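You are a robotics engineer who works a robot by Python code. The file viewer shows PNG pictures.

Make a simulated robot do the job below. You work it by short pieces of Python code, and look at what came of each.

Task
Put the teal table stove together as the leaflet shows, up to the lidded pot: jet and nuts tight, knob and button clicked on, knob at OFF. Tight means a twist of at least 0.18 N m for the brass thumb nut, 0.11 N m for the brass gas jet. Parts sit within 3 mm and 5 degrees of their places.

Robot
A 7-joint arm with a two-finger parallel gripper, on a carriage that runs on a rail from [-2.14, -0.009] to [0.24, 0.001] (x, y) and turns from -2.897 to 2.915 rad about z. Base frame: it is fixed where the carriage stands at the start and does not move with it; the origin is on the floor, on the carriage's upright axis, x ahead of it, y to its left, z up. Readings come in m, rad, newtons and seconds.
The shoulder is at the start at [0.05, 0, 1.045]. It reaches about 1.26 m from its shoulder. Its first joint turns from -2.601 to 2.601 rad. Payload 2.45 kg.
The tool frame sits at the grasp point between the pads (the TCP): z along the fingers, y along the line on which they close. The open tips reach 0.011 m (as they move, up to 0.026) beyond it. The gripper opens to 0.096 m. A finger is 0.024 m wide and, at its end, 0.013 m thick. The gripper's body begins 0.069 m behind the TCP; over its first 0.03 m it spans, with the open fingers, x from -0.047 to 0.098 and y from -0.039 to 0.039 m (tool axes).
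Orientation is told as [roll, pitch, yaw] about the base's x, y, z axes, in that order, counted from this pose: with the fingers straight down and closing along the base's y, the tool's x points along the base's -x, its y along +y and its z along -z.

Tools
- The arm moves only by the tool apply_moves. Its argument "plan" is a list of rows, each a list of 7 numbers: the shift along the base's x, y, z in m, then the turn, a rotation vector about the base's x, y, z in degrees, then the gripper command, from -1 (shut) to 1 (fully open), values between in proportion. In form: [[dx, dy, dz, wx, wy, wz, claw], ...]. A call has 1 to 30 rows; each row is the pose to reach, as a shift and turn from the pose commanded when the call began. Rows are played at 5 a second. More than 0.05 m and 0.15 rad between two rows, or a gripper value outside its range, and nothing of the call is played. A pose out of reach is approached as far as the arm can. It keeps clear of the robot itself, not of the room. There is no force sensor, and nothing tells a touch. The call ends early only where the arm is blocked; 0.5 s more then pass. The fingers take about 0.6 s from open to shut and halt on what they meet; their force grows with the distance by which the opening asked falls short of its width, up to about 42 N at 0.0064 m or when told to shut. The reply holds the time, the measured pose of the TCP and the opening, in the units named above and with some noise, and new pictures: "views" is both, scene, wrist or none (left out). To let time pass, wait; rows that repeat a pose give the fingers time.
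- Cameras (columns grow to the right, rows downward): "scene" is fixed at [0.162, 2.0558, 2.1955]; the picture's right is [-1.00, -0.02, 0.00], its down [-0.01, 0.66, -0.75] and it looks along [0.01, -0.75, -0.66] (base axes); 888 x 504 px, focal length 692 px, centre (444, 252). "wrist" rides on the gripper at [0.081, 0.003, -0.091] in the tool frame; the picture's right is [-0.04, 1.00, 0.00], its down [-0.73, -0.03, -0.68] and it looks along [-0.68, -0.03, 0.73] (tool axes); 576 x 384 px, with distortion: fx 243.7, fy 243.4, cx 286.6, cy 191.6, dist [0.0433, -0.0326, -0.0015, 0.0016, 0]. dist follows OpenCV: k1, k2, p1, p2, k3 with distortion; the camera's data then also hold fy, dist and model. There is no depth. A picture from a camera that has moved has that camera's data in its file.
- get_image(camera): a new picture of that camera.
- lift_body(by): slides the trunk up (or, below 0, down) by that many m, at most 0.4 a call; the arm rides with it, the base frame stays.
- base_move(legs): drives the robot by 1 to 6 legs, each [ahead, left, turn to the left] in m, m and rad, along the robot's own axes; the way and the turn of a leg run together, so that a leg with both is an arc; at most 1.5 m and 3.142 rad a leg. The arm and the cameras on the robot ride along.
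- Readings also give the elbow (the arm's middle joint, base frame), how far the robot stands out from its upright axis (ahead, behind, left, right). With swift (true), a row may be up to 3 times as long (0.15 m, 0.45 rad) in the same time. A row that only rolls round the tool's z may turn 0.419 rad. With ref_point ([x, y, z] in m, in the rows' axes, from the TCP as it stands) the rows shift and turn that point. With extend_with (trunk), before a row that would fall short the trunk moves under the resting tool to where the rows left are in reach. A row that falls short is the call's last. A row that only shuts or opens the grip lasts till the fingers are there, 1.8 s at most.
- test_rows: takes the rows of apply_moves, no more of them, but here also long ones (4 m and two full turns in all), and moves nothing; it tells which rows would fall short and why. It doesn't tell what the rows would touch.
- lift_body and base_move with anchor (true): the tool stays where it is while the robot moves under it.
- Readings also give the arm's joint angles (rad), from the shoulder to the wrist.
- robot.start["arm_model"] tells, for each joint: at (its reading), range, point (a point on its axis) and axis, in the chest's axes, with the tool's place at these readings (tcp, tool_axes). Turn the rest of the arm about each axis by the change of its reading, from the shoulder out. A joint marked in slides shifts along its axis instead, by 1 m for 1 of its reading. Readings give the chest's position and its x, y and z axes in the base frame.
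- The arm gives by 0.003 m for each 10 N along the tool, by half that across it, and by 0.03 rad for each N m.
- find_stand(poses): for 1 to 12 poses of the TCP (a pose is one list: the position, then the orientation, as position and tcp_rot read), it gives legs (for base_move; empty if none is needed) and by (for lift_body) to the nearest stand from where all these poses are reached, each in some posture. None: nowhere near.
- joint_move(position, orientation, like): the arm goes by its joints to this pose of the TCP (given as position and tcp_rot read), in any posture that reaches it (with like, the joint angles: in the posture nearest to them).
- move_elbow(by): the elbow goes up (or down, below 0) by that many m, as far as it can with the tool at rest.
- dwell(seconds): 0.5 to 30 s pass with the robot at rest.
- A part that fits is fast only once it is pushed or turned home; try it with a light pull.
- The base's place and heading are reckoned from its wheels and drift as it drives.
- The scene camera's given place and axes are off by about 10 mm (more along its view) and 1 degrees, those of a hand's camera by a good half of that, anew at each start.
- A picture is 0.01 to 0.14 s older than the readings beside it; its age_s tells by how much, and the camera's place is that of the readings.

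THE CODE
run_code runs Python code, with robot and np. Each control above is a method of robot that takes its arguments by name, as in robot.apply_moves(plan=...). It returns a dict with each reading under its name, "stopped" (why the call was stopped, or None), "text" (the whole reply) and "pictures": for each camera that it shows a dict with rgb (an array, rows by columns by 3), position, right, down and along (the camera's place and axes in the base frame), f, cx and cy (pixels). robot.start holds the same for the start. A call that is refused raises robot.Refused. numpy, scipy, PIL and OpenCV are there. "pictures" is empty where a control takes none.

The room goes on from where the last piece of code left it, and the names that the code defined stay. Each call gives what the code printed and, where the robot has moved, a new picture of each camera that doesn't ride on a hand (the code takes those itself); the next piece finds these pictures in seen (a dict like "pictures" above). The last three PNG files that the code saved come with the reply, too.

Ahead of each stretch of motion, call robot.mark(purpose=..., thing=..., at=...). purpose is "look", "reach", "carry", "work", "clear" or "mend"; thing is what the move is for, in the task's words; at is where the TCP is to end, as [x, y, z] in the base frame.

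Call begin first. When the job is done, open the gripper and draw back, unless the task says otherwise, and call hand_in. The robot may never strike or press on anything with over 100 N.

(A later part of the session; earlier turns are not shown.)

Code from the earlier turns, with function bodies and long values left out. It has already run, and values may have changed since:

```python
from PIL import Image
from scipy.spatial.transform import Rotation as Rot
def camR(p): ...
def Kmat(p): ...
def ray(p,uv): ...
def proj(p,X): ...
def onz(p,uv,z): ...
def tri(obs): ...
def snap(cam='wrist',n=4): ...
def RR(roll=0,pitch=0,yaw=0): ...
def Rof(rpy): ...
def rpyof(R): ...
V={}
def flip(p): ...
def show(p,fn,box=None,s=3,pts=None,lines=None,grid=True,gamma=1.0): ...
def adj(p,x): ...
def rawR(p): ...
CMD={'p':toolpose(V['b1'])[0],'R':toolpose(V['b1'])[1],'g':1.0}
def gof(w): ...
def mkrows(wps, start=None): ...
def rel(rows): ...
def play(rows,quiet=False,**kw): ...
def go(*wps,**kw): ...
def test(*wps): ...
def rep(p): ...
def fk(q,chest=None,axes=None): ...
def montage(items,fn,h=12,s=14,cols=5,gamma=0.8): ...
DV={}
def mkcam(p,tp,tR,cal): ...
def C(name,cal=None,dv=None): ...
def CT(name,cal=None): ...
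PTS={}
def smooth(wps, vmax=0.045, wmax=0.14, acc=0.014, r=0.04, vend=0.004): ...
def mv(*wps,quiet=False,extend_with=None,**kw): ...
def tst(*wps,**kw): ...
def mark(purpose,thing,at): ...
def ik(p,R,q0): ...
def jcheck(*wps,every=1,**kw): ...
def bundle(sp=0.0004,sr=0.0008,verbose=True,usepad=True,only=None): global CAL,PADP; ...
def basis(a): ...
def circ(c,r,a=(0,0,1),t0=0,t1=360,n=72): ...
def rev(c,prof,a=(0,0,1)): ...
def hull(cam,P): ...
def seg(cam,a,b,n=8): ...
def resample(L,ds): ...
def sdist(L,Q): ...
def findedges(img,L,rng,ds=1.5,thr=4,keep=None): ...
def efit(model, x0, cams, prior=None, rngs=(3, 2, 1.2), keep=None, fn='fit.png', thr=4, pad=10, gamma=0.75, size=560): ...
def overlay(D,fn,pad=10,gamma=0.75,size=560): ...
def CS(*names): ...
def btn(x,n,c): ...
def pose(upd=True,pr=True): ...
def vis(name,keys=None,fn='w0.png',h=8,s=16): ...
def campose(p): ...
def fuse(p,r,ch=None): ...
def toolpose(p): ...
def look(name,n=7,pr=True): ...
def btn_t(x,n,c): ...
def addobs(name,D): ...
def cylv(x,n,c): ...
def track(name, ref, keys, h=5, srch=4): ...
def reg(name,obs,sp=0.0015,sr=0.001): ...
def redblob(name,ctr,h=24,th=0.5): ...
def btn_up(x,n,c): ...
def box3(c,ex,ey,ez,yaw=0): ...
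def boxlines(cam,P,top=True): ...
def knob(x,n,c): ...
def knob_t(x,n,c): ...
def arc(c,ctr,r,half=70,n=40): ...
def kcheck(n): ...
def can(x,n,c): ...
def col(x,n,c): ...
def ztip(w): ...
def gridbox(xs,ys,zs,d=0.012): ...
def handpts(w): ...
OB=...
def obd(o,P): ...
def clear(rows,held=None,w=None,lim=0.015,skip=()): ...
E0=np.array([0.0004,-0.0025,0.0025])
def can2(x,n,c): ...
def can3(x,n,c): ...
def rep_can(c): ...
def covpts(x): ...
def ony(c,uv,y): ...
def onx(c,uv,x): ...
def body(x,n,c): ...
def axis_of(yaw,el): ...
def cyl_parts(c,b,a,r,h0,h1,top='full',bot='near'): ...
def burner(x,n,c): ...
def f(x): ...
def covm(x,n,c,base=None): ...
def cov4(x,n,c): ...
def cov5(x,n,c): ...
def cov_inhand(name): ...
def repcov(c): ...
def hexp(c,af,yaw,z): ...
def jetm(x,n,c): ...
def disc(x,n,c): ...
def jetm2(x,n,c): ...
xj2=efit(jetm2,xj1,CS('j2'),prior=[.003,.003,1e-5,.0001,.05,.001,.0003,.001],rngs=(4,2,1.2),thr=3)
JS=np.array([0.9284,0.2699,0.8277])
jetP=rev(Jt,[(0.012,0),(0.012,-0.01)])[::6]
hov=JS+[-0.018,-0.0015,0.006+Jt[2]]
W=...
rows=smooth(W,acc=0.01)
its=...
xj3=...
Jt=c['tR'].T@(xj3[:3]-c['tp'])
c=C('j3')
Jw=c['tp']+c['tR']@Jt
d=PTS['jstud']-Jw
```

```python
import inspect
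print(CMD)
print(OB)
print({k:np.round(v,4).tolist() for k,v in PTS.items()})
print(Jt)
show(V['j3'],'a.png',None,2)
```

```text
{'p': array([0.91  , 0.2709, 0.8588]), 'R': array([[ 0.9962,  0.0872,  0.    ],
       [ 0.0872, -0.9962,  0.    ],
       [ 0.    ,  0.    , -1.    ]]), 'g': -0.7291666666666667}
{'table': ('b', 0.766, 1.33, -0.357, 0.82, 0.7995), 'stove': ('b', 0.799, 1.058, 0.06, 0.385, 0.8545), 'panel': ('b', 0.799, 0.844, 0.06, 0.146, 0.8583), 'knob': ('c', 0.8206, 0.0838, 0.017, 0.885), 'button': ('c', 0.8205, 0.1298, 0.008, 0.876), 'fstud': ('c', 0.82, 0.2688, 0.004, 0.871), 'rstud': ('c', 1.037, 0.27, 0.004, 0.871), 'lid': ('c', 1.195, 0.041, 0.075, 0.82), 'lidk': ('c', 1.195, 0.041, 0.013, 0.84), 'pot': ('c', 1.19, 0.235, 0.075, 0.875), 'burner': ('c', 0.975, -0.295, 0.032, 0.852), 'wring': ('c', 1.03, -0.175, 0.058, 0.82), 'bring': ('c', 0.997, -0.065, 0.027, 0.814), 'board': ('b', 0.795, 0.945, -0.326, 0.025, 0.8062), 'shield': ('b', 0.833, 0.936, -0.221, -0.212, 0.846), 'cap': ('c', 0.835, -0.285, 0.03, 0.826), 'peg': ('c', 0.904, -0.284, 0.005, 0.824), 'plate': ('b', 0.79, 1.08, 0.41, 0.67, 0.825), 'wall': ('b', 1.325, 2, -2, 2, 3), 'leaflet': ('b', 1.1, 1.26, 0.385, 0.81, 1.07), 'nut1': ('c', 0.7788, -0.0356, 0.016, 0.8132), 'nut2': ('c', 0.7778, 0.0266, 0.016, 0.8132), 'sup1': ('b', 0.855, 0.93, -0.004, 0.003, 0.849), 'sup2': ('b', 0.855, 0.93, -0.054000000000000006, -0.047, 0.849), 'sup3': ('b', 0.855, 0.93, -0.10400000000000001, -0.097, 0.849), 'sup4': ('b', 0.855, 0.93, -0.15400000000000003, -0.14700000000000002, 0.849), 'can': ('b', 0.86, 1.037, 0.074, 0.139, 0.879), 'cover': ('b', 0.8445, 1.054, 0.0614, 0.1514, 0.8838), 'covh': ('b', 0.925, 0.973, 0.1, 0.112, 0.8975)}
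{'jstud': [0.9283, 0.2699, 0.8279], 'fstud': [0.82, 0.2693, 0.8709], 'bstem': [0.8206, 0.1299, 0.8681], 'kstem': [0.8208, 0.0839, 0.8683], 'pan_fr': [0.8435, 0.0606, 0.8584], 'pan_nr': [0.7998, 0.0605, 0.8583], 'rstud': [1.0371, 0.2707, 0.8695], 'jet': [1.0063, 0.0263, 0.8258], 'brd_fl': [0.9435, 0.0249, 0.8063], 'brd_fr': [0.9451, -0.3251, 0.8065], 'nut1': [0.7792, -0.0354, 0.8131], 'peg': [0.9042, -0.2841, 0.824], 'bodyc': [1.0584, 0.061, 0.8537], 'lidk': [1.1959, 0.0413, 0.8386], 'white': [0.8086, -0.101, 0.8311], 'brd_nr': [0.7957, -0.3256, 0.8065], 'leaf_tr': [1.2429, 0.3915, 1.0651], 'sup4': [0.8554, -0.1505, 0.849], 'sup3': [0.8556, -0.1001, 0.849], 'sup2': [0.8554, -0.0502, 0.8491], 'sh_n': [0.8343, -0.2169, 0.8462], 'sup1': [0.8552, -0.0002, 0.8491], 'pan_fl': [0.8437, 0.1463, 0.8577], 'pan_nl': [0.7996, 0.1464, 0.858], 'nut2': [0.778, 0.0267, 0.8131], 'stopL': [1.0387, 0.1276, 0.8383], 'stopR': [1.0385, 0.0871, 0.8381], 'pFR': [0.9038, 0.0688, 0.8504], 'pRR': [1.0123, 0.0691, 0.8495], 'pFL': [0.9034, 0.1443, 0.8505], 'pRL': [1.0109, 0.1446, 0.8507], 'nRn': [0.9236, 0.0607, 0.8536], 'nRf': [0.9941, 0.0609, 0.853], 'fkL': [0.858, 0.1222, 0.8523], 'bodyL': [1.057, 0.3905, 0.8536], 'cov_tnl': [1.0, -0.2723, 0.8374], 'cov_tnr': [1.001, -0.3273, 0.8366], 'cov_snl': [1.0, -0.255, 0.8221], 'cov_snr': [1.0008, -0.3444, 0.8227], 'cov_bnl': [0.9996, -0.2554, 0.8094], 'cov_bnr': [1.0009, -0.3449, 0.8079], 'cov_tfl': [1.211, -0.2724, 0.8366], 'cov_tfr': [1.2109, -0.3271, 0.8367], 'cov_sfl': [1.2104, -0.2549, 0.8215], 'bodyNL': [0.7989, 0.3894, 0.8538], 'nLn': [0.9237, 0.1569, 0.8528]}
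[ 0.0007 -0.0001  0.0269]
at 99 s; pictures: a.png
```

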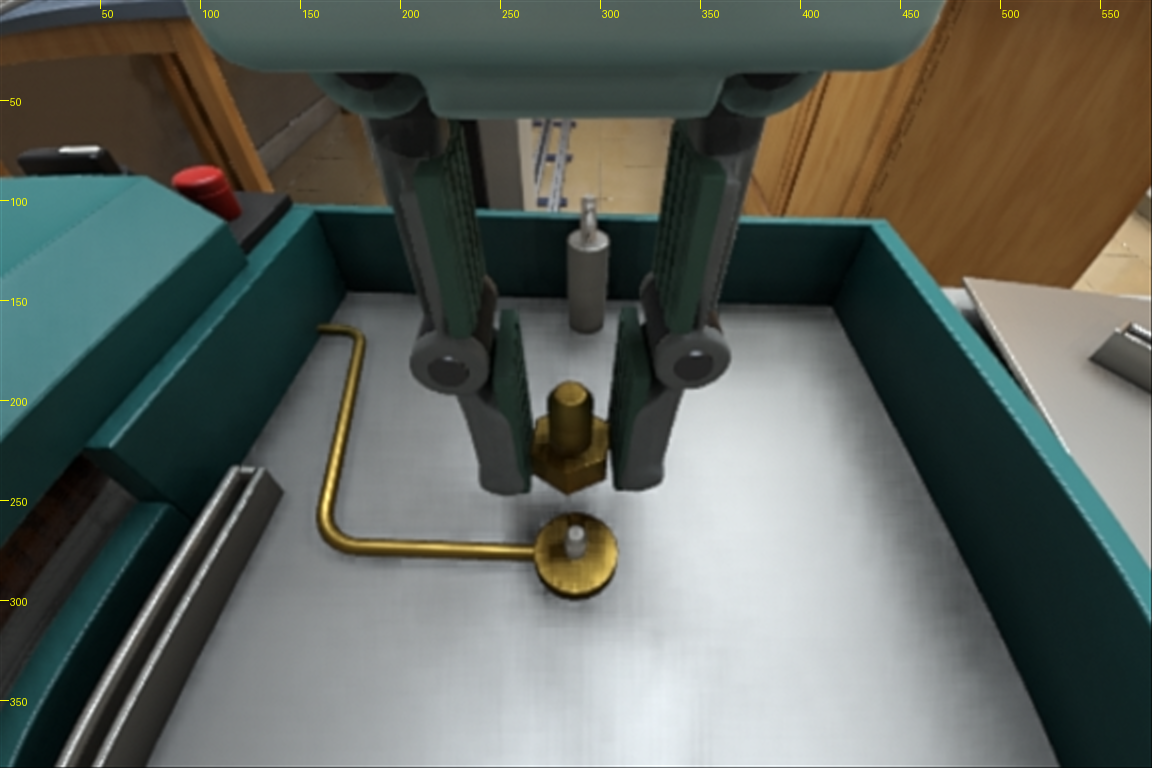

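```python
p=CMD['p']+np.array([0.0182,0.0023,-0.0060])
mark('carry','brass gas jet',p+[0,0,-0.004])
mv(dict(p=p),acc=0.006,vend=0.002)
look('j4')
o=track('j4','j3',['fstud','pan_nl','bodyNL','nLn'])
c=reg('j4',o)
jb=c['tp']+c['tR']@Jt
print('jet bottom',jb,'stud-jet',(PTS['jstud']-jb)*1e3)
show(V['j4'],'a.png',(230,170,350,300),8,pts=[proj(c,PTS['jstud'])[0],proj(c,jb)[0]],gamma=0.7)
```

```text
t 100.0 cmd [0.9282 0.2732 0.8528] [   0.    0. -175.] read [0.9293, 0.2676, 0.8564] [   0.11   -0.11 -175.33] w 0.0222 q [-0.372, 1.407, 0.141, 0.141, -0.002, -1.408, -2.85]
j4 pose [0.9291 0.2691 0.8565] [   0.11   -0.1  -175.28] err mm [ 0.9 -4.1  3.7] deg [-0.12  0.09 -0.28] spread [0.8 0.8 1.5]
drop fstud 0.68
reg j4 dv deg [-0.04  0.02 -0.01] mm [-0.97  0.16 -0.24] tp [0.9281 0.2692 0.8563] err [-0.08 -3.96  3.49] res {'pan_nl': (0.4, -0.7), 'bodyNL': (-0.2, 0.1), 'nLn': (-0.1, 0.2)}
jet bottom [0.9288 0.2693 0.8294] stud-jet [-0.4573  0.5889 -1.4947]
at 100 s; pictures: scene, a.png
```

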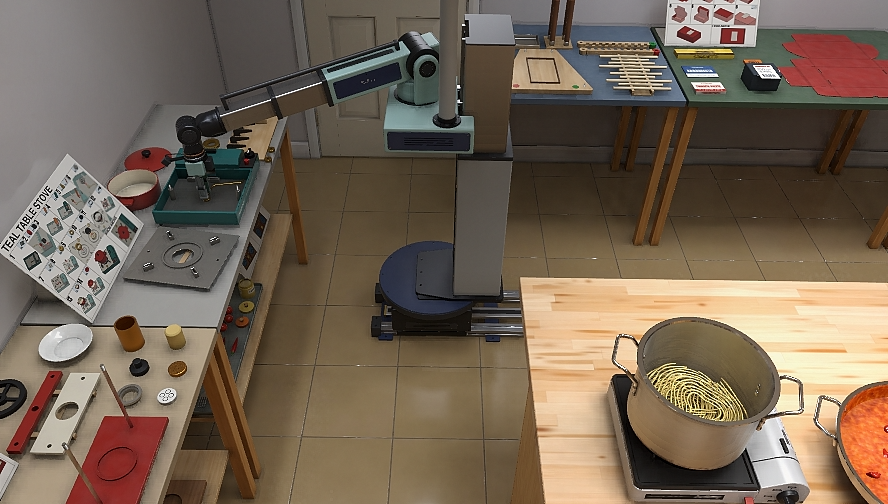

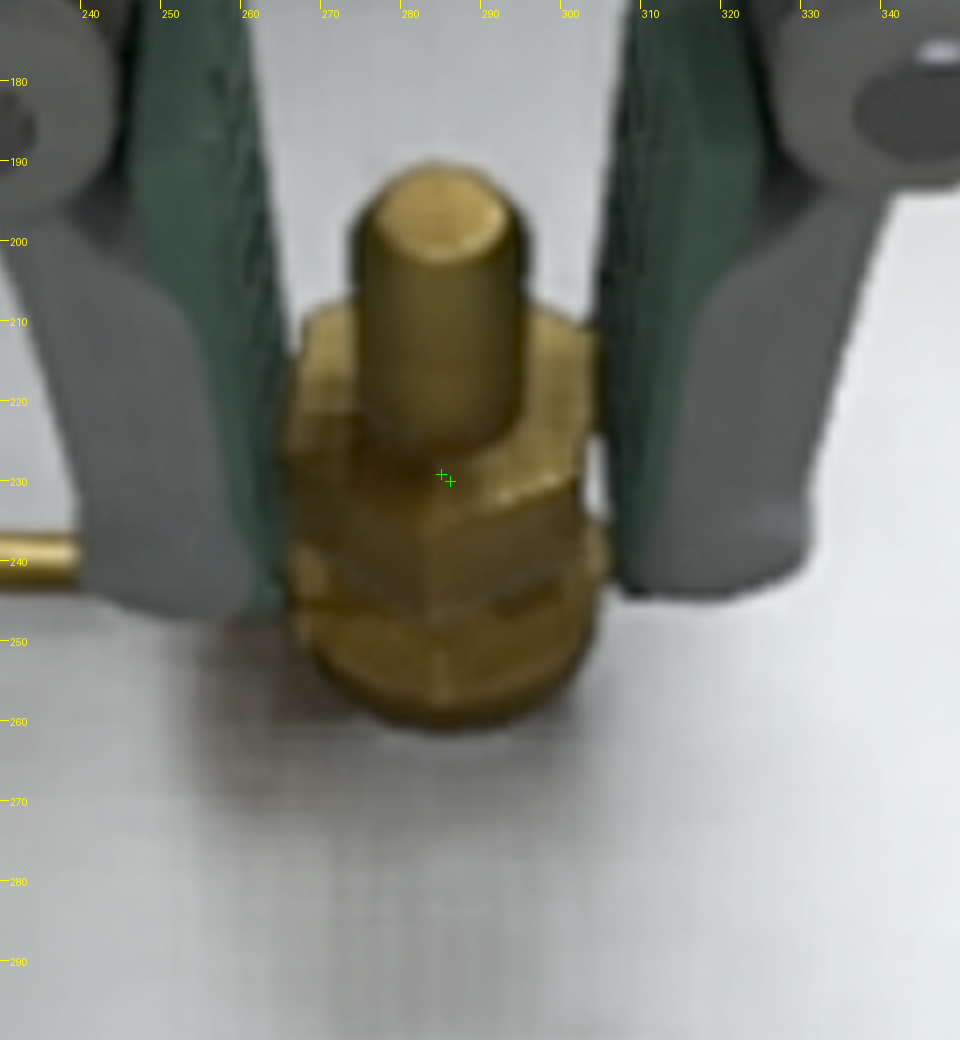

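```python
p=CMD['p']+np.array([-0.0003,0.0006,-0.0060])
mark('work','brass gas jet',p)
go(dict(p=CMD['p']+[-0.0003,0.0006,-0.001]),dict(p=p,v=0.002))
look('j5')
o=track('j5','j4',['fstud','pan_nl','bodyNL','nLn'])
c=reg('j5',o)
jb=c['tp']+c['tR']@Jt
print('jet bottom',jb,'stud-jet',(PTS['jstud']-jb)*1e3)
show(V['j5'],'a.png',(230,170,350,300),8,pts=[proj(c,PTS['jstud'])[0],proj(c,jb)[0]],gamma=0.7)
```

```text
t 101.0 cmd [0.9279 0.2738 0.8468] [   0.    0. -175.] read [0.9288, 0.2685, 0.8511] [   0.34   -0.11 -175.27] w 0.0222 q [-0.374, 1.398, 0.141, 0.141, -0.003, -1.401, -2.847]
j5 pose [0.9281 0.2699 0.8504] [   0.24   -0.11 -175.28] err mm [ 0.2 -3.9  3.7] deg [-0.24  0.09 -0.28] spread [0.8 0.4 0.4]
drop pan_nl 0.84
reg j5 dv deg [-0.01 -0.    0.02] mm [-0.07 -0.11 -0.39] tp [0.928  0.2698 0.85  ] err [ 0.11 -3.98  3.27] res {'fstud': (0.2, -0.0), 'bodyNL': (-0.2, -0.0), 'nLn': (-0.0, 0.0)}
jet bottom [0.9287 0.2698 0.8231] stud-jet [-0.3587  0.0589  4.7238]
at 101 s; pictures: scene, a.png
```

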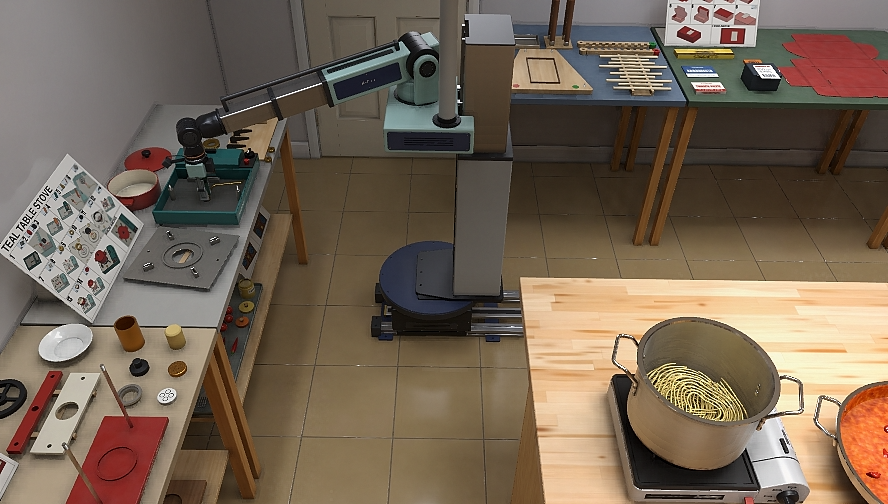

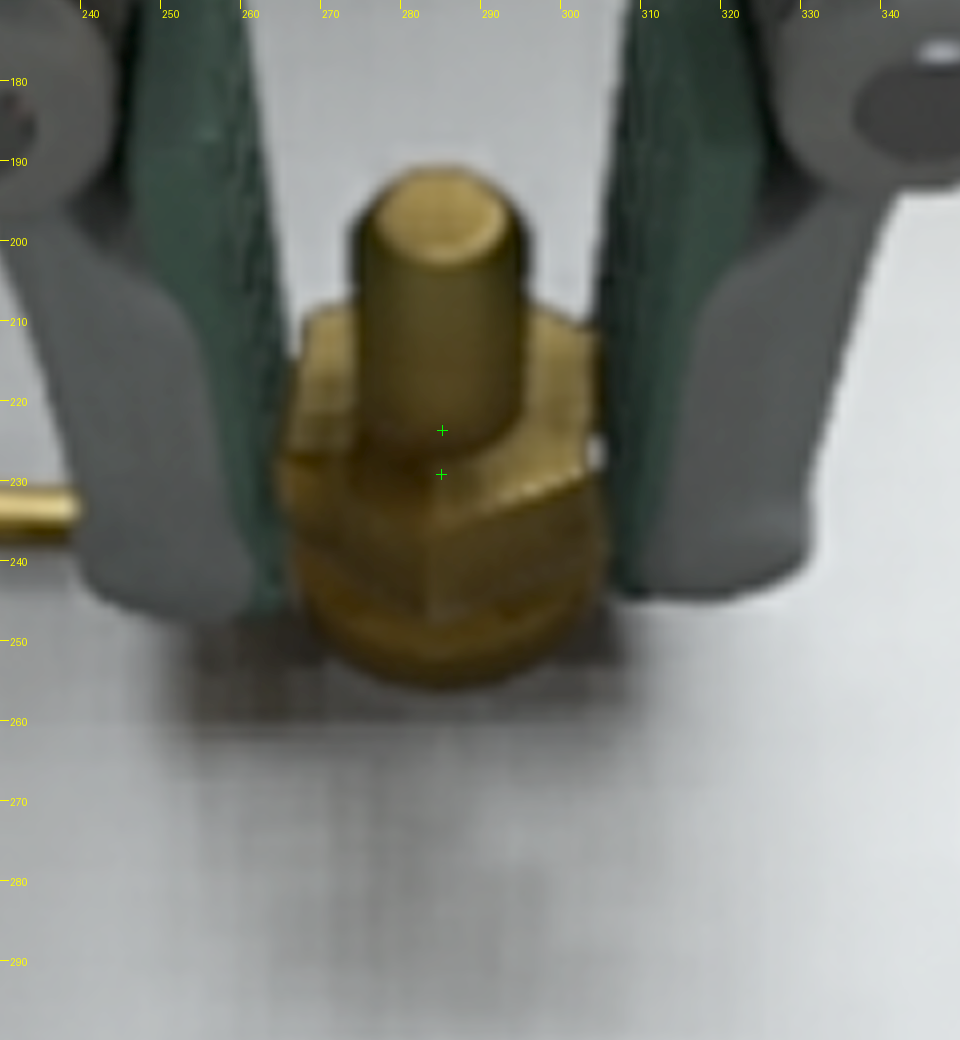

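```python
p=CMD['p']+np.array([-0.0002,0.0,-0.0045])
mark('work','brass gas jet',p)
go(dict(p=p,v=0.0016))
look('j6')
o=track('j6','j5',['fstud','bodyNL','nLn','pan_nl'])
c=reg('j6',o)
jb=c['tp']+c['tR']@Jt
print('jet bottom',jb,'stud-jet',(PTS['jstud']-jb)*1e3)
show(V['j6'],'a.png',(230,170,350,300),8,pts=[proj(c,PTS['jstud'])[0],proj(c,jb)[0]],gamma=0.7)
```

```text
t 101.8 cmd [0.9277 0.2738 0.8423] [   0.    0. -175.] read [0.9287, 0.2685, 0.8511] [   0.29   -0.06 -175.27] w 0.0222 q [-0.374, 1.396, 0.141, 0.141, -0.003, -1.4, -2.848]
j6 pose [0.9279 0.2698 0.8498] [   0.22   -0.07 -175.24] err mm [ 0.2 -4.   7.6] deg [-0.23  0.05 -0.24] spread [1.3 0.3 1.3]
reg j6 dv deg [-0.02  0.   -0.02] mm [ 0.11 -0.07  0.17] tp [0.928  0.2698 0.85  ] err [ 0.29 -4.04  7.74] res {'fstud': (-0.1, 0.1), 'bodyNL': (0.1, 0.1), 'nLn': (0.0, -0.0), 'pan_nl': (-0.0, -0.1)}
jet bottom [0.9287 0.2698 0.8231] stud-jet [-0.3496  0.1158  4.7543]
at 102 s; pictures: scene, a.png
```

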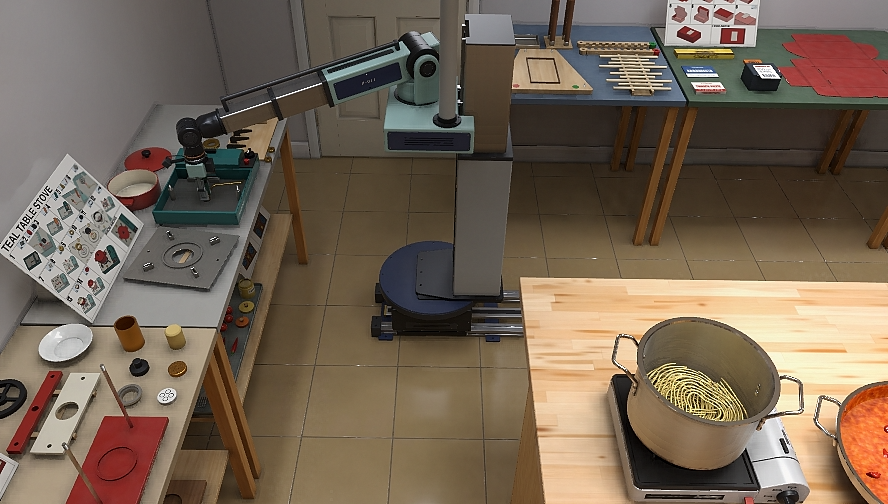

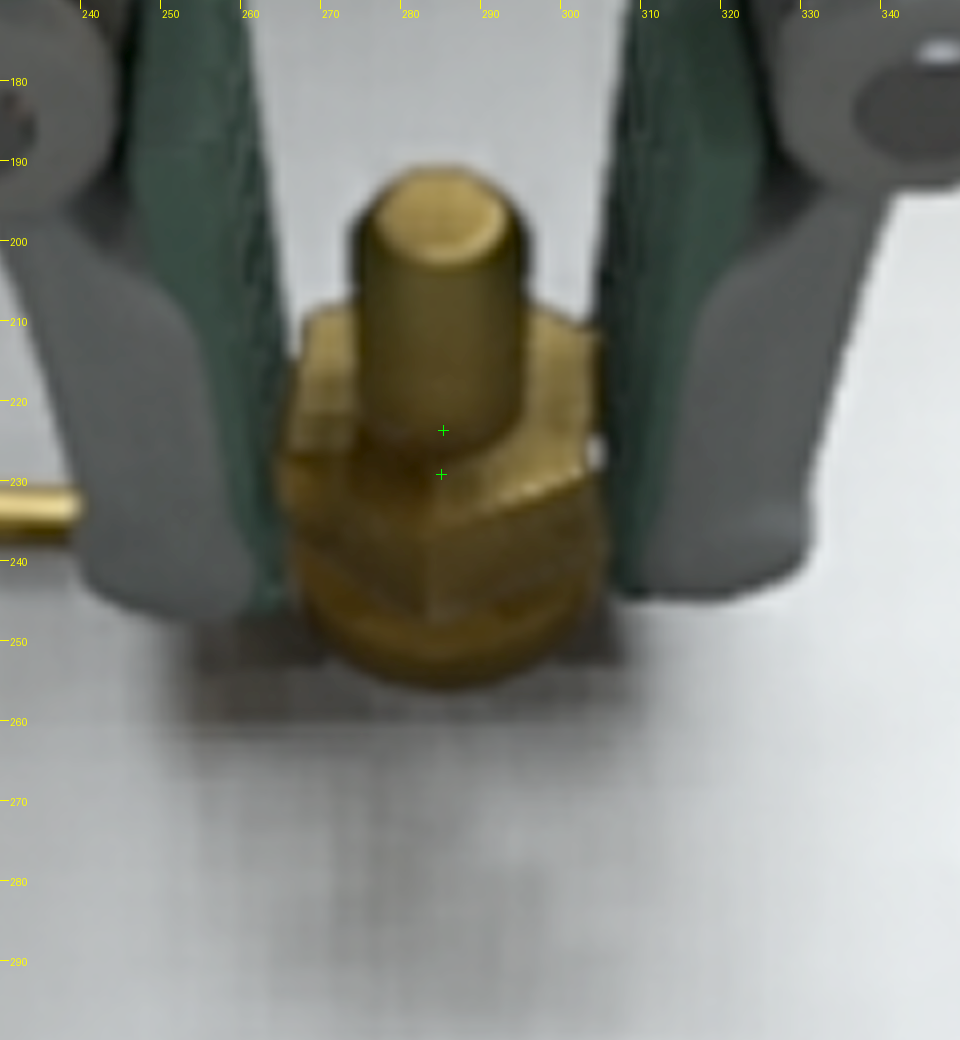

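```python
for n,p in V.items():
    if 'cmd' in p:
        c=C(n); e=c['tp']-p['cmd']['p']; er=Rot.from_matrix(c['tR']@p['cmd']['R'].T).as_rotvec()
        print(n,p['cmd']['p'].round(3),np.degrees(rpyof(p['cmd']['R'])).round(0),(e*1e3).round(1),np.degrees(er).round(2),'q7',p['r']['joint angles'][6], n in DV)
```

```text
bt3 [ 0.759 -0.236  0.821] [  0. -57.  10.] [ 0.2 -2.4  4. ] [-0.06 -0.13 -0.07] q7 -1.751 False
bt4 [ 0.759 -0.236  0.821] [  0. -57.  10.] [ 0.2 -2.4  4. ] [-0.06 -0.13 -0.07] q7 -1.751 False
bt5 [0.824 0.131 0.902] [-0. 33. -0.] [ 0.6 -1.5  2.4] [ 0.11 -0.03 -0.01] q7 0.194 True
bt6 [0.838 0.131 0.896] [-0. 33. -0.] [-1.  -2.4  2.6] [ 0.06  0.31 -0.05] q7 0.19 True
bt7 [0.839 0.132 0.888] [-0. 33. -0.] [-0.3 -2.5  1.4] [ 0.21  0.38 -0.11] q7 0.187 True
bt8 [0.839 0.132 0.879] [-0. 33. -0.] [ 0.2 -2.5  8.4] [ 0.11  0.67 -0.13] q7 0.188 True
bt9 [0.839 0.132 0.891] [-0. 33. -0.] [ 1.  -3.   1.7] [ 0.06  0.15 -0.17] q7 0.188 True
bt10 [0.82  0.132 0.888] [ 0.  0. -0.] [ 0.3 -3.1  2.7] [ 0.07  0.12 -0.01] q7 0.216 True
bt11 [0.82  0.133 0.888] [ 0.  0. -0.] [ 0.2 -3.1  2.7] [ 0.01  0.02 -0.02] q7 0.22 True
bt12 [0.82  0.133 0.878] [ 0.  0. -0.] [ 0.1 -3.7 10.6] [ 0.   -0.09  0.07] q7 0.218 True
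bt13 [0.82  0.133 0.891] [ 0.  0. -0.] [ 1.1 -3.3  1.3] [-0.1   0.01  0.08] q7 0.218 True
k1 [ 0.815 -0.103  0.86 ] [  0.   0. -29.] [-1.3 -2.6  1.4] [ 0.01 -0.01  0.1 ] q7 0.316 False
k2 [ 0.816 -0.103  0.845] [  0.   0. -29.] [-0.2 -1.8  2.1] [-0.02 -0.06  0.2 ] q7 0.316 True
k3 [0.82  0.087 0.916] [  0.   0. -90.] [ 0.3 -3.1  2.4] [0.22 0.07 0.13] q7 1.703 True
k4 [0.821 0.086 0.9  ] [  0.   0. -90.] [ 0.7 -2.7  3.5] [0.3  0.07 0.21] q7 1.702 True
k5 [0.82  0.086 0.888] [  0.   0. -90.] [ 0.6 -2.6 12.5] [-0.08 -0.09  0.25] q7 1.703 True
k6 [0.82  0.086 0.903] [  0.   0. -90.] [ 0.8 -1.4  2.2] [-0.11  0.06  0.3 ] q7 1.705 True
c1 [ 1.138 -0.161  0.891] [  -0.   78. -135.] [ 1.2 -2.2  1.3] [-0.09 -0.04 -0.11] q7 1.321 True
c2 [ 1.181 -0.117  0.879] [  -0.   78. -135.] [ 0.1 -0.3  3.1] [ 0.01 -0.05  0.01] q7 1.323 False
c3 [ 1.181 -0.117  0.879] [  -0.   78. -135.] [ 0.2 -0.3  3.3] [ 0.02 -0.06 -0.01] q7 1.323 False
c4 [0.953 0.109 0.903] [  0. -12.   0.] [ 0.1 -1.8  1.6] [ 0.14  0.1  -0.2 ] q7 0.166 True
c5 [0.954 0.109 0.867] [  0. -12.   0.] [-0.1 -2.8  2.8] [ 0.03  0.16 -0.14] q7 0.157 True
c6 [0.954 0.109 0.855] [  0. -12.   0.] [ 0.9 -3.4  3.8] [ 0.08  0.11 -0.19] q7 0.157 True
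c7 [0.93  0.085 0.975] [-0.  0.  0.] [ 0.3 -2.   2.1] [0.17 0.16 0.14] q7 0.113 True
v1 [ 0.985 -0.258  0.942] [-0.  0.  0.] [-0.9 -4.3  4.2] [0.15 0.19 0.11] q7 -0.347 True
v2 [ 1.105 -0.296  0.864] [-0.  0.  0.] [-0.7 -2.1  2.6] [ 0.27  0.06 -0.1 ] q7 -0.34 False
v3 [ 1.106 -0.297  0.863] [-0.  0.  0.] [-0.3 -2.6  3.2] [ 0.24  0.13 -0.08] q7 -0.342 False
v4 [0.949 0.109 0.925] [0. 0. 0.] [-0.5 -2.8  2.7] [ 0.09 -0.   -0.06] q7 0.145 True
v5 [ 1.107 -0.295  0.877] [-0.  0.  3.] [ 0.  -3.5  2.8] [-0.02  0.07  0.24] q7 -0.398 False
v6 [ 1.108 -0.294  0.861] [0. 0. 3.] [-0.  -3.2  4. ] [-0.13  0.01 -0.  ] q7 -0.384 False
v7 [ 1.109 -0.294  0.873] [0. 0. 3.] [-0.6 -3.6  1. ] [-0.13  0.04 -0.04] q7 -0.384 False
v8 [ 1.099 -0.269  0.943] [0. 0. 2.] [ 0.2 -2.2  1.9] [-0.1   0.04 -0.13] q7 -0.344 False
v9 [0.95  0.109 0.922] [0. 0. 0.] [-1.  -3.   1.2] [-0.01 -0.18  0.17] q7 0.14 True
v10 [0.95  0.11  0.908] [0. 0. 0.] [-0.8 -3.4  3.6] [-0.01 -0.    0.17] q7 0.143 True
j1 [1.006 0.028 0.837] [ 0.  0. 76.] [-1.  -2.2  1.9] [-0.08  0.19  0.05] q7 -1.292 True
j2 [1.008 0.028 0.825] [ 0.  0. 76.] [-0.5 -1.4  1. ] [-0.08  0.23 -0.  ] q7 -1.3 True
j3 [0.91  0.271 0.859] [   0.    0. -175.] [-0.5 -3.4  4.3] [-0.16  0.07 -0.24] q7 -2.843 True
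j4 [0.928 0.273 0.853] [   0.    0. -175.] [-0.1 -4.   3.5] [-0.16  0.11 -0.29] q7 -2.85 True
j5 [0.928 0.274 0.847] [   0.    0. -175.] [ 0.1 -4.   3.3] [-0.25  0.08 -0.26] q7 -2.847 True
j6 [0.928 0.274 0.842] [   0.    0. -175.] [ 0.3 -4.   7.7] [-0.25  0.06 -0.26] q7 -2.848 True
at 102 s; pictures: none, as the robot has not moved
```

```python
def Eyaw(y): return np.array([0.0002,-0.00335+0.0006*np.cos(np.radians(y)),0.0030-0.0003*np.cos(np.radians(y))])
def screw(ax,off,y0,y1,z0,z1,g=None,st=23.0,ease=True,E=Eyaw):
    # turn about the vertical through ax; off = part axis in tool xy; z = commanded heights
    d=abs(y1-y0); n=1
    while True:
        s=np.array([min(st,(12*(i+1) if ease else st),(8+10*(n-1-i) if ease else st)) for i in range(n)],float)
        if s.sum()>=d: break
        n+=1
    T=np.cumsum(s)/s.sum(); rows=[]
    for t in T:
        y=y0+(y1-y0)*t; R=RR(0,0,y); p=np.r_[ax[:2],0]-R@np.r_[off[:2],0]-E(y); p[2]=z0+(z1-z0)*t
        rows.append((p,R,CMD['g'] if g is None else g))
    return rows
JAX=np.array([0.9285,0.2698])
rows=screw(JAX,Jt,185,5,0.8435,0.8425)
for r in rows: print(r[0],np.degrees(rpyof(r[1])).round(1))
print(robot.test_rows(plan=rel(rows))['text'])
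```

```text
[0.9276 0.2738 0.8434] [  0.    0.  174.1]
[0.9276 0.274  0.8433] [  0.    0.  153.3]
[0.9278 0.2741 0.8432] [  0.    0.  132.5]
[0.928  0.274  0.8431] [  0.    0.  111.7]
[0.9282 0.2739 0.843 ] [ 0.   0.  90.9]
[0.9285 0.2737 0.8429] [ 0.   0.  70.1]
[0.9287 0.2734 0.8427] [ 0.   0.  49.3]
[0.9289 0.273  0.8426] [ 0.   0.  28.5]
[0.929  0.2728 0.8425] [ 0.   0.  12.2]
[0.929  0.2727 0.8425] [0. 0. 5.]
would fall short: row 10 (row 10: joint 7 at its end (1 is at the shoulder); short by 0.001 m and 2.985 rad; another posture of the arm reaches the last pose; with extend_with the robot looks for a place from which the rows are in reach)
at 102 s; pictures: scene
```

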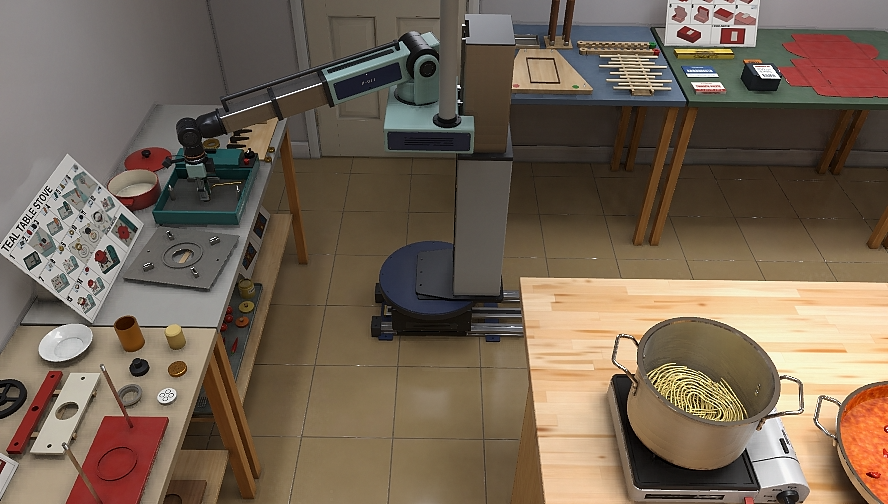

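```python
def rel(rows):
    out=[]; prev=np.zeros(3)
    for p,R,g in rows:
        rv=Rot.from_matrix(R@CMD['R'].T).as_rotvec(); a=np.linalg.norm(rv)
        if a>1e-6:
            cands=[rv*(a+2*np.pi*k)/a for k in (-1,0,1)]
            rv=min(cands,key=lambda v:np.linalg.norm(v-prev))
        prev=rv
        out.append([*map(float,(p-CMD['p'])),*map(float,np.degrees(rv)),float(np.clip(g,-1,1))])
    return out
t=robot.test_rows(plan=rel(rows))['text']; print(t)
if 'would fall short' not in t:
    mark('work','brass gas jet',rows[-1][0])
    try:
        play(rows)
        look('j7')
        print(vis('j7',fn='w0.png'))
        show(V['j7'],'a.png',None,2)
        show(V['j7'],'b.png',(230,170,350,300),8,gamma=0.7)
    except robot.Refused as e: print('refused',e)
```

```text
every row is in reach
t 104.3 cmd [0.929  0.2727 0.8425] [0. 0. 5.] read [0.929, 0.2683, 0.8506] [0.06 0.23 5.1 ] w 0.0222 q [-0.372, 1.396, 0.141, 0.141, 0.002, -1.4, 0.284]
j7 pose [0.9278 0.2701 0.8497] [0.07 0.16 5.08] err mm [-1.2 -2.6  7.2] deg [0.06 0.16 0.08] spread [1.3 1.8 1.2]
{'jstud': array([285.5613, 222.1087]), 'rstud': array([292.856 ,  68.3928]), 'bodyc': array([547.1009,  87.2386]), 'lidk': array([481.4783,  51.0488]), 'stopL': array([468.53  , 112.3588]), 'stopR': array([518.6819, 114.7509]), 'pRR': array([572.9585, 121.1993]), 'pRL': array([471.2872, 115.2693]), 'bodyL': array([151.5736,  74.7357]), 'nLn': array([534.1826, 209.2588])}
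at 104 s; pictures: scene, w0.png, a.png, b.png
```

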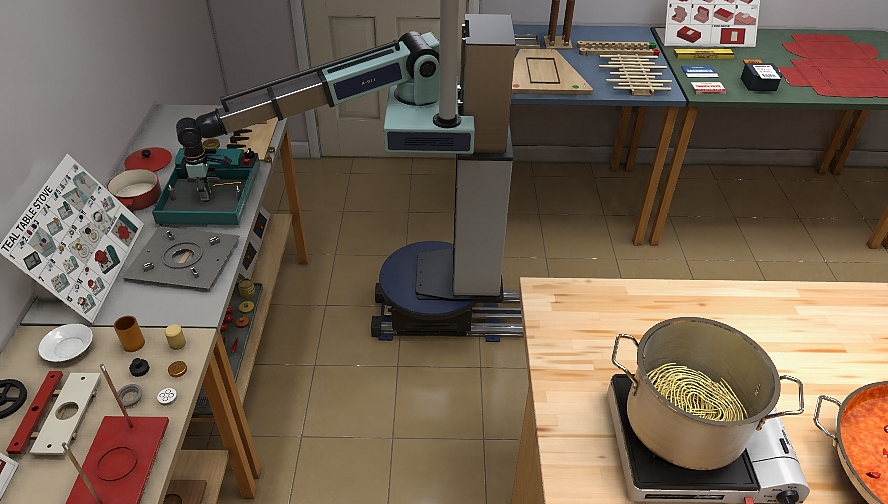

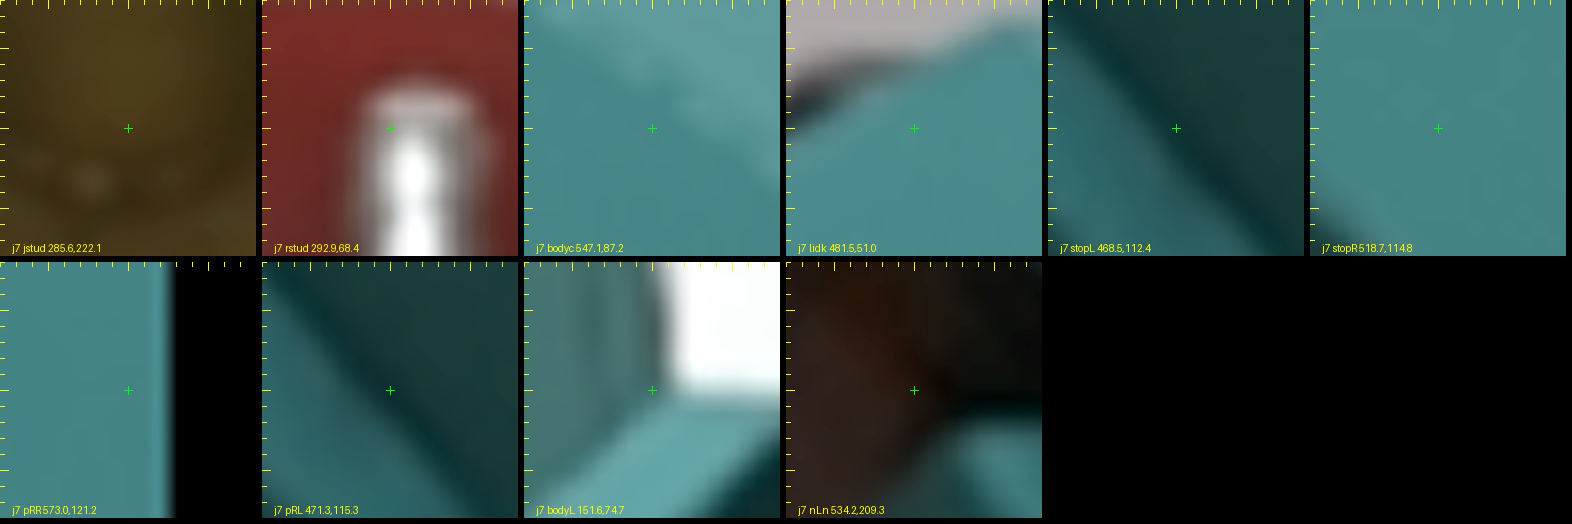

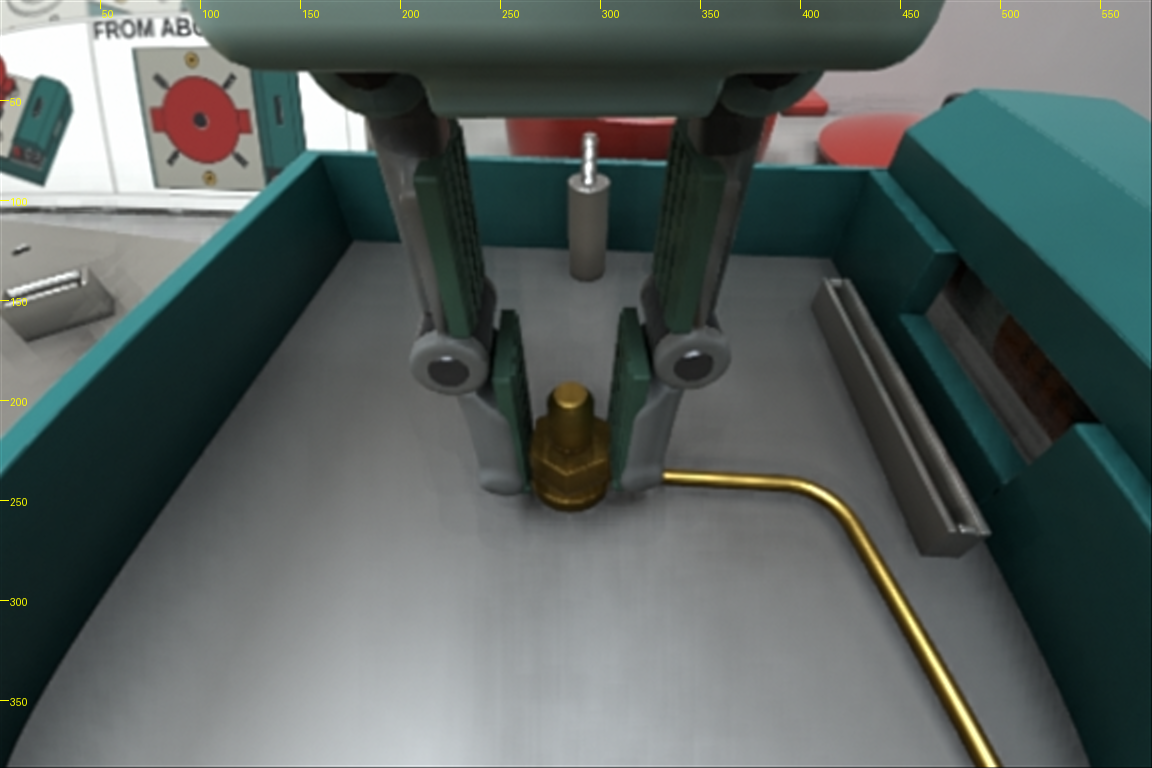

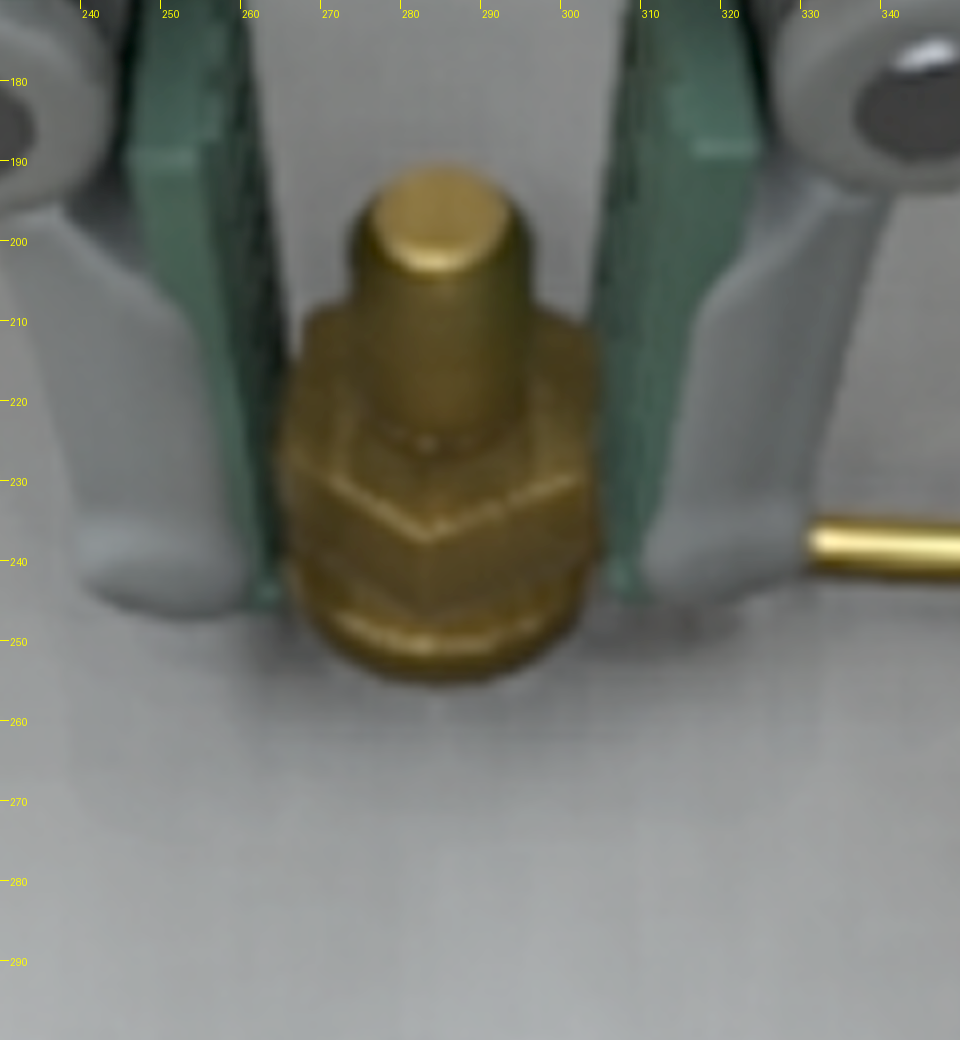

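```python
def edgev(n,u0=280,u1=291,v0=248,v1=262):
    im=V[n]['rgb'].astype(float)[v0:v1,u0:u1]; b=im[...,2].mean(1); g=np.gradient(b); i=np.argmax(g); w=np.clip(g[max(i-2,0):i+3],0,None); return v0+(w*np.arange(max(i-2,0),max(i-2,0)+len(w))).sum()/w.sum()
print({n:round(edgev(n,v1=268),2) for n in ['j4','j5','j6','j7']})
rows=screw(JAX,Jt,5,-142,0.8428,0.8426)
t=robot.test_rows(plan=rel(rows))['text']; print(t)
if 'would fall short' not in t:
    mark('work','brass gas jet',rows[-1][0])
    play(rows)
    look('j8')
    print(edgev('j8'))
    show(V['j8'],'a.png',None,2)
    show(V['j8'],'b.png',(230,170,350,300),8,gamma=0.7)
```

```text
{'j4': np.float64(261.71), 'j5': np.float64(256.69), 'j6': np.float64(256.65), 'j7': np.float64(255.85)}
every row is in reach
t 106.3 cmd [0.9278 0.2731 0.8426] [   0.    0. -142.] read [0.9296, 0.2687, 0.849] [   0.17    0.29 -141.75] w 0.0222 q [-0.372, 1.396, 0.141, 0.141, -0.002, -1.391, 2.848]
j8 pose [0.9291 0.2698 0.8493] [   0.22    0.3  -141.76] err mm [ 1.3 -3.4  6.7] deg [ 0.01 -0.37  0.24] spread [0.9 0.4 2.2]
255.35606936416184
at 106 s; pictures: scene, a.png, b.png
```

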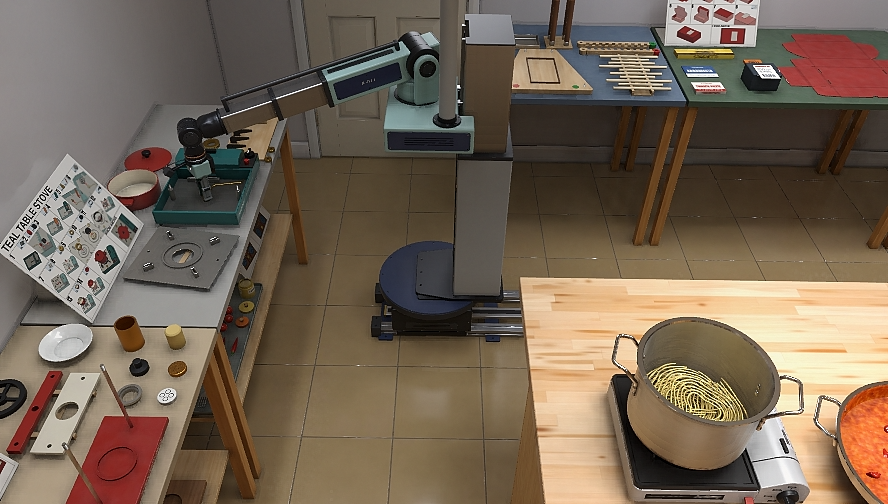

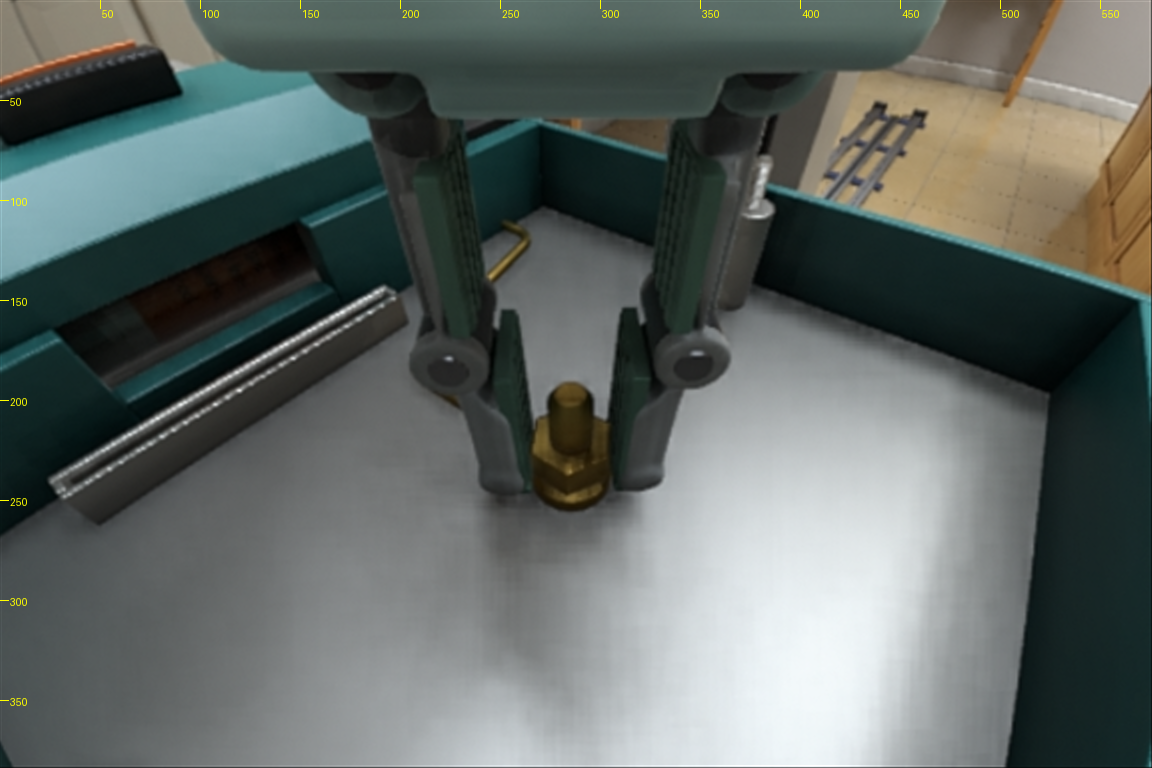

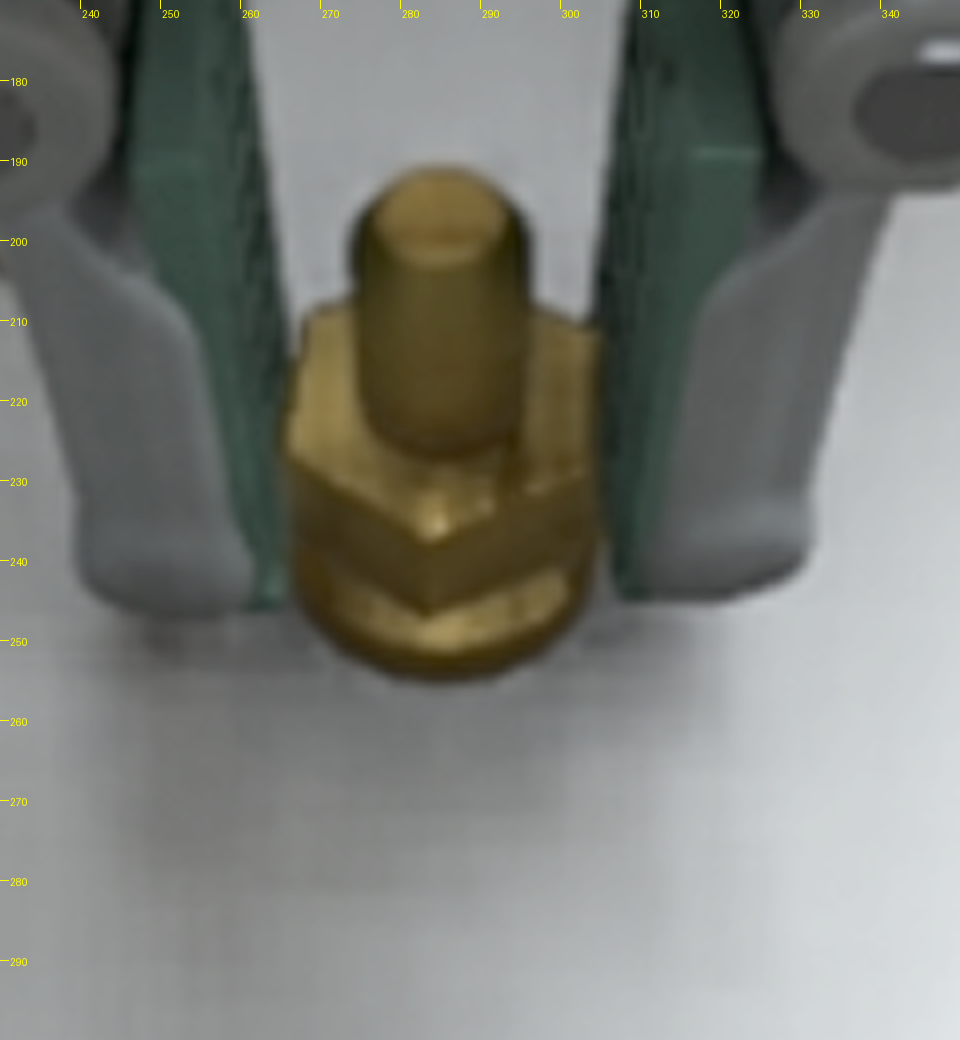

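```python
def jm(x,n,c):
    cx,cy,z0,yaw,af,zd,rd,hd=x
    H0=proj(c,hexp((cx,cy),af,yaw,z0)); H1=proj(c,hexp((cx,cy),af,yaw,z0+0.010))
    return [H0,H1,proj(c,circ([cx,cy,zd],rd)),proj(c,circ([cx,cy,zd-hd],rd))]
ims=[]
for n,yw in (('j6',185),('j7',5),('j8',-142)):
    c=C(n); jb=c['tp']+c['tR']@Jt
    x=[jb[0],jb[1],jb[2],np.radians(yw-6.4+30),0.0205,0.8178,0.012,0.004]
    x[3]=np.radians(yw-6.4-30)
    ims.append(show(V[n],None,(255,205,315,265),9,lines=jm(x,n,c),gamma=0.6)); print(jb)
ims2=[show(V[n],None,(255,205,315,265),9,gamma=0.6) for n in ('j6','j7','j8')]
I=Image.new('RGB',(3*540,1080))
for i in range(3): I.paste(ims[i],(i*540,0)); I.paste(ims2[i],(i*540,540))
I.save('a.png')
```

```text
[0.9287 0.2698 0.8231]
[0.927  0.27   0.8228]
[0.9298 0.2703 0.8224]
at 106 s; pictures: a.png
```

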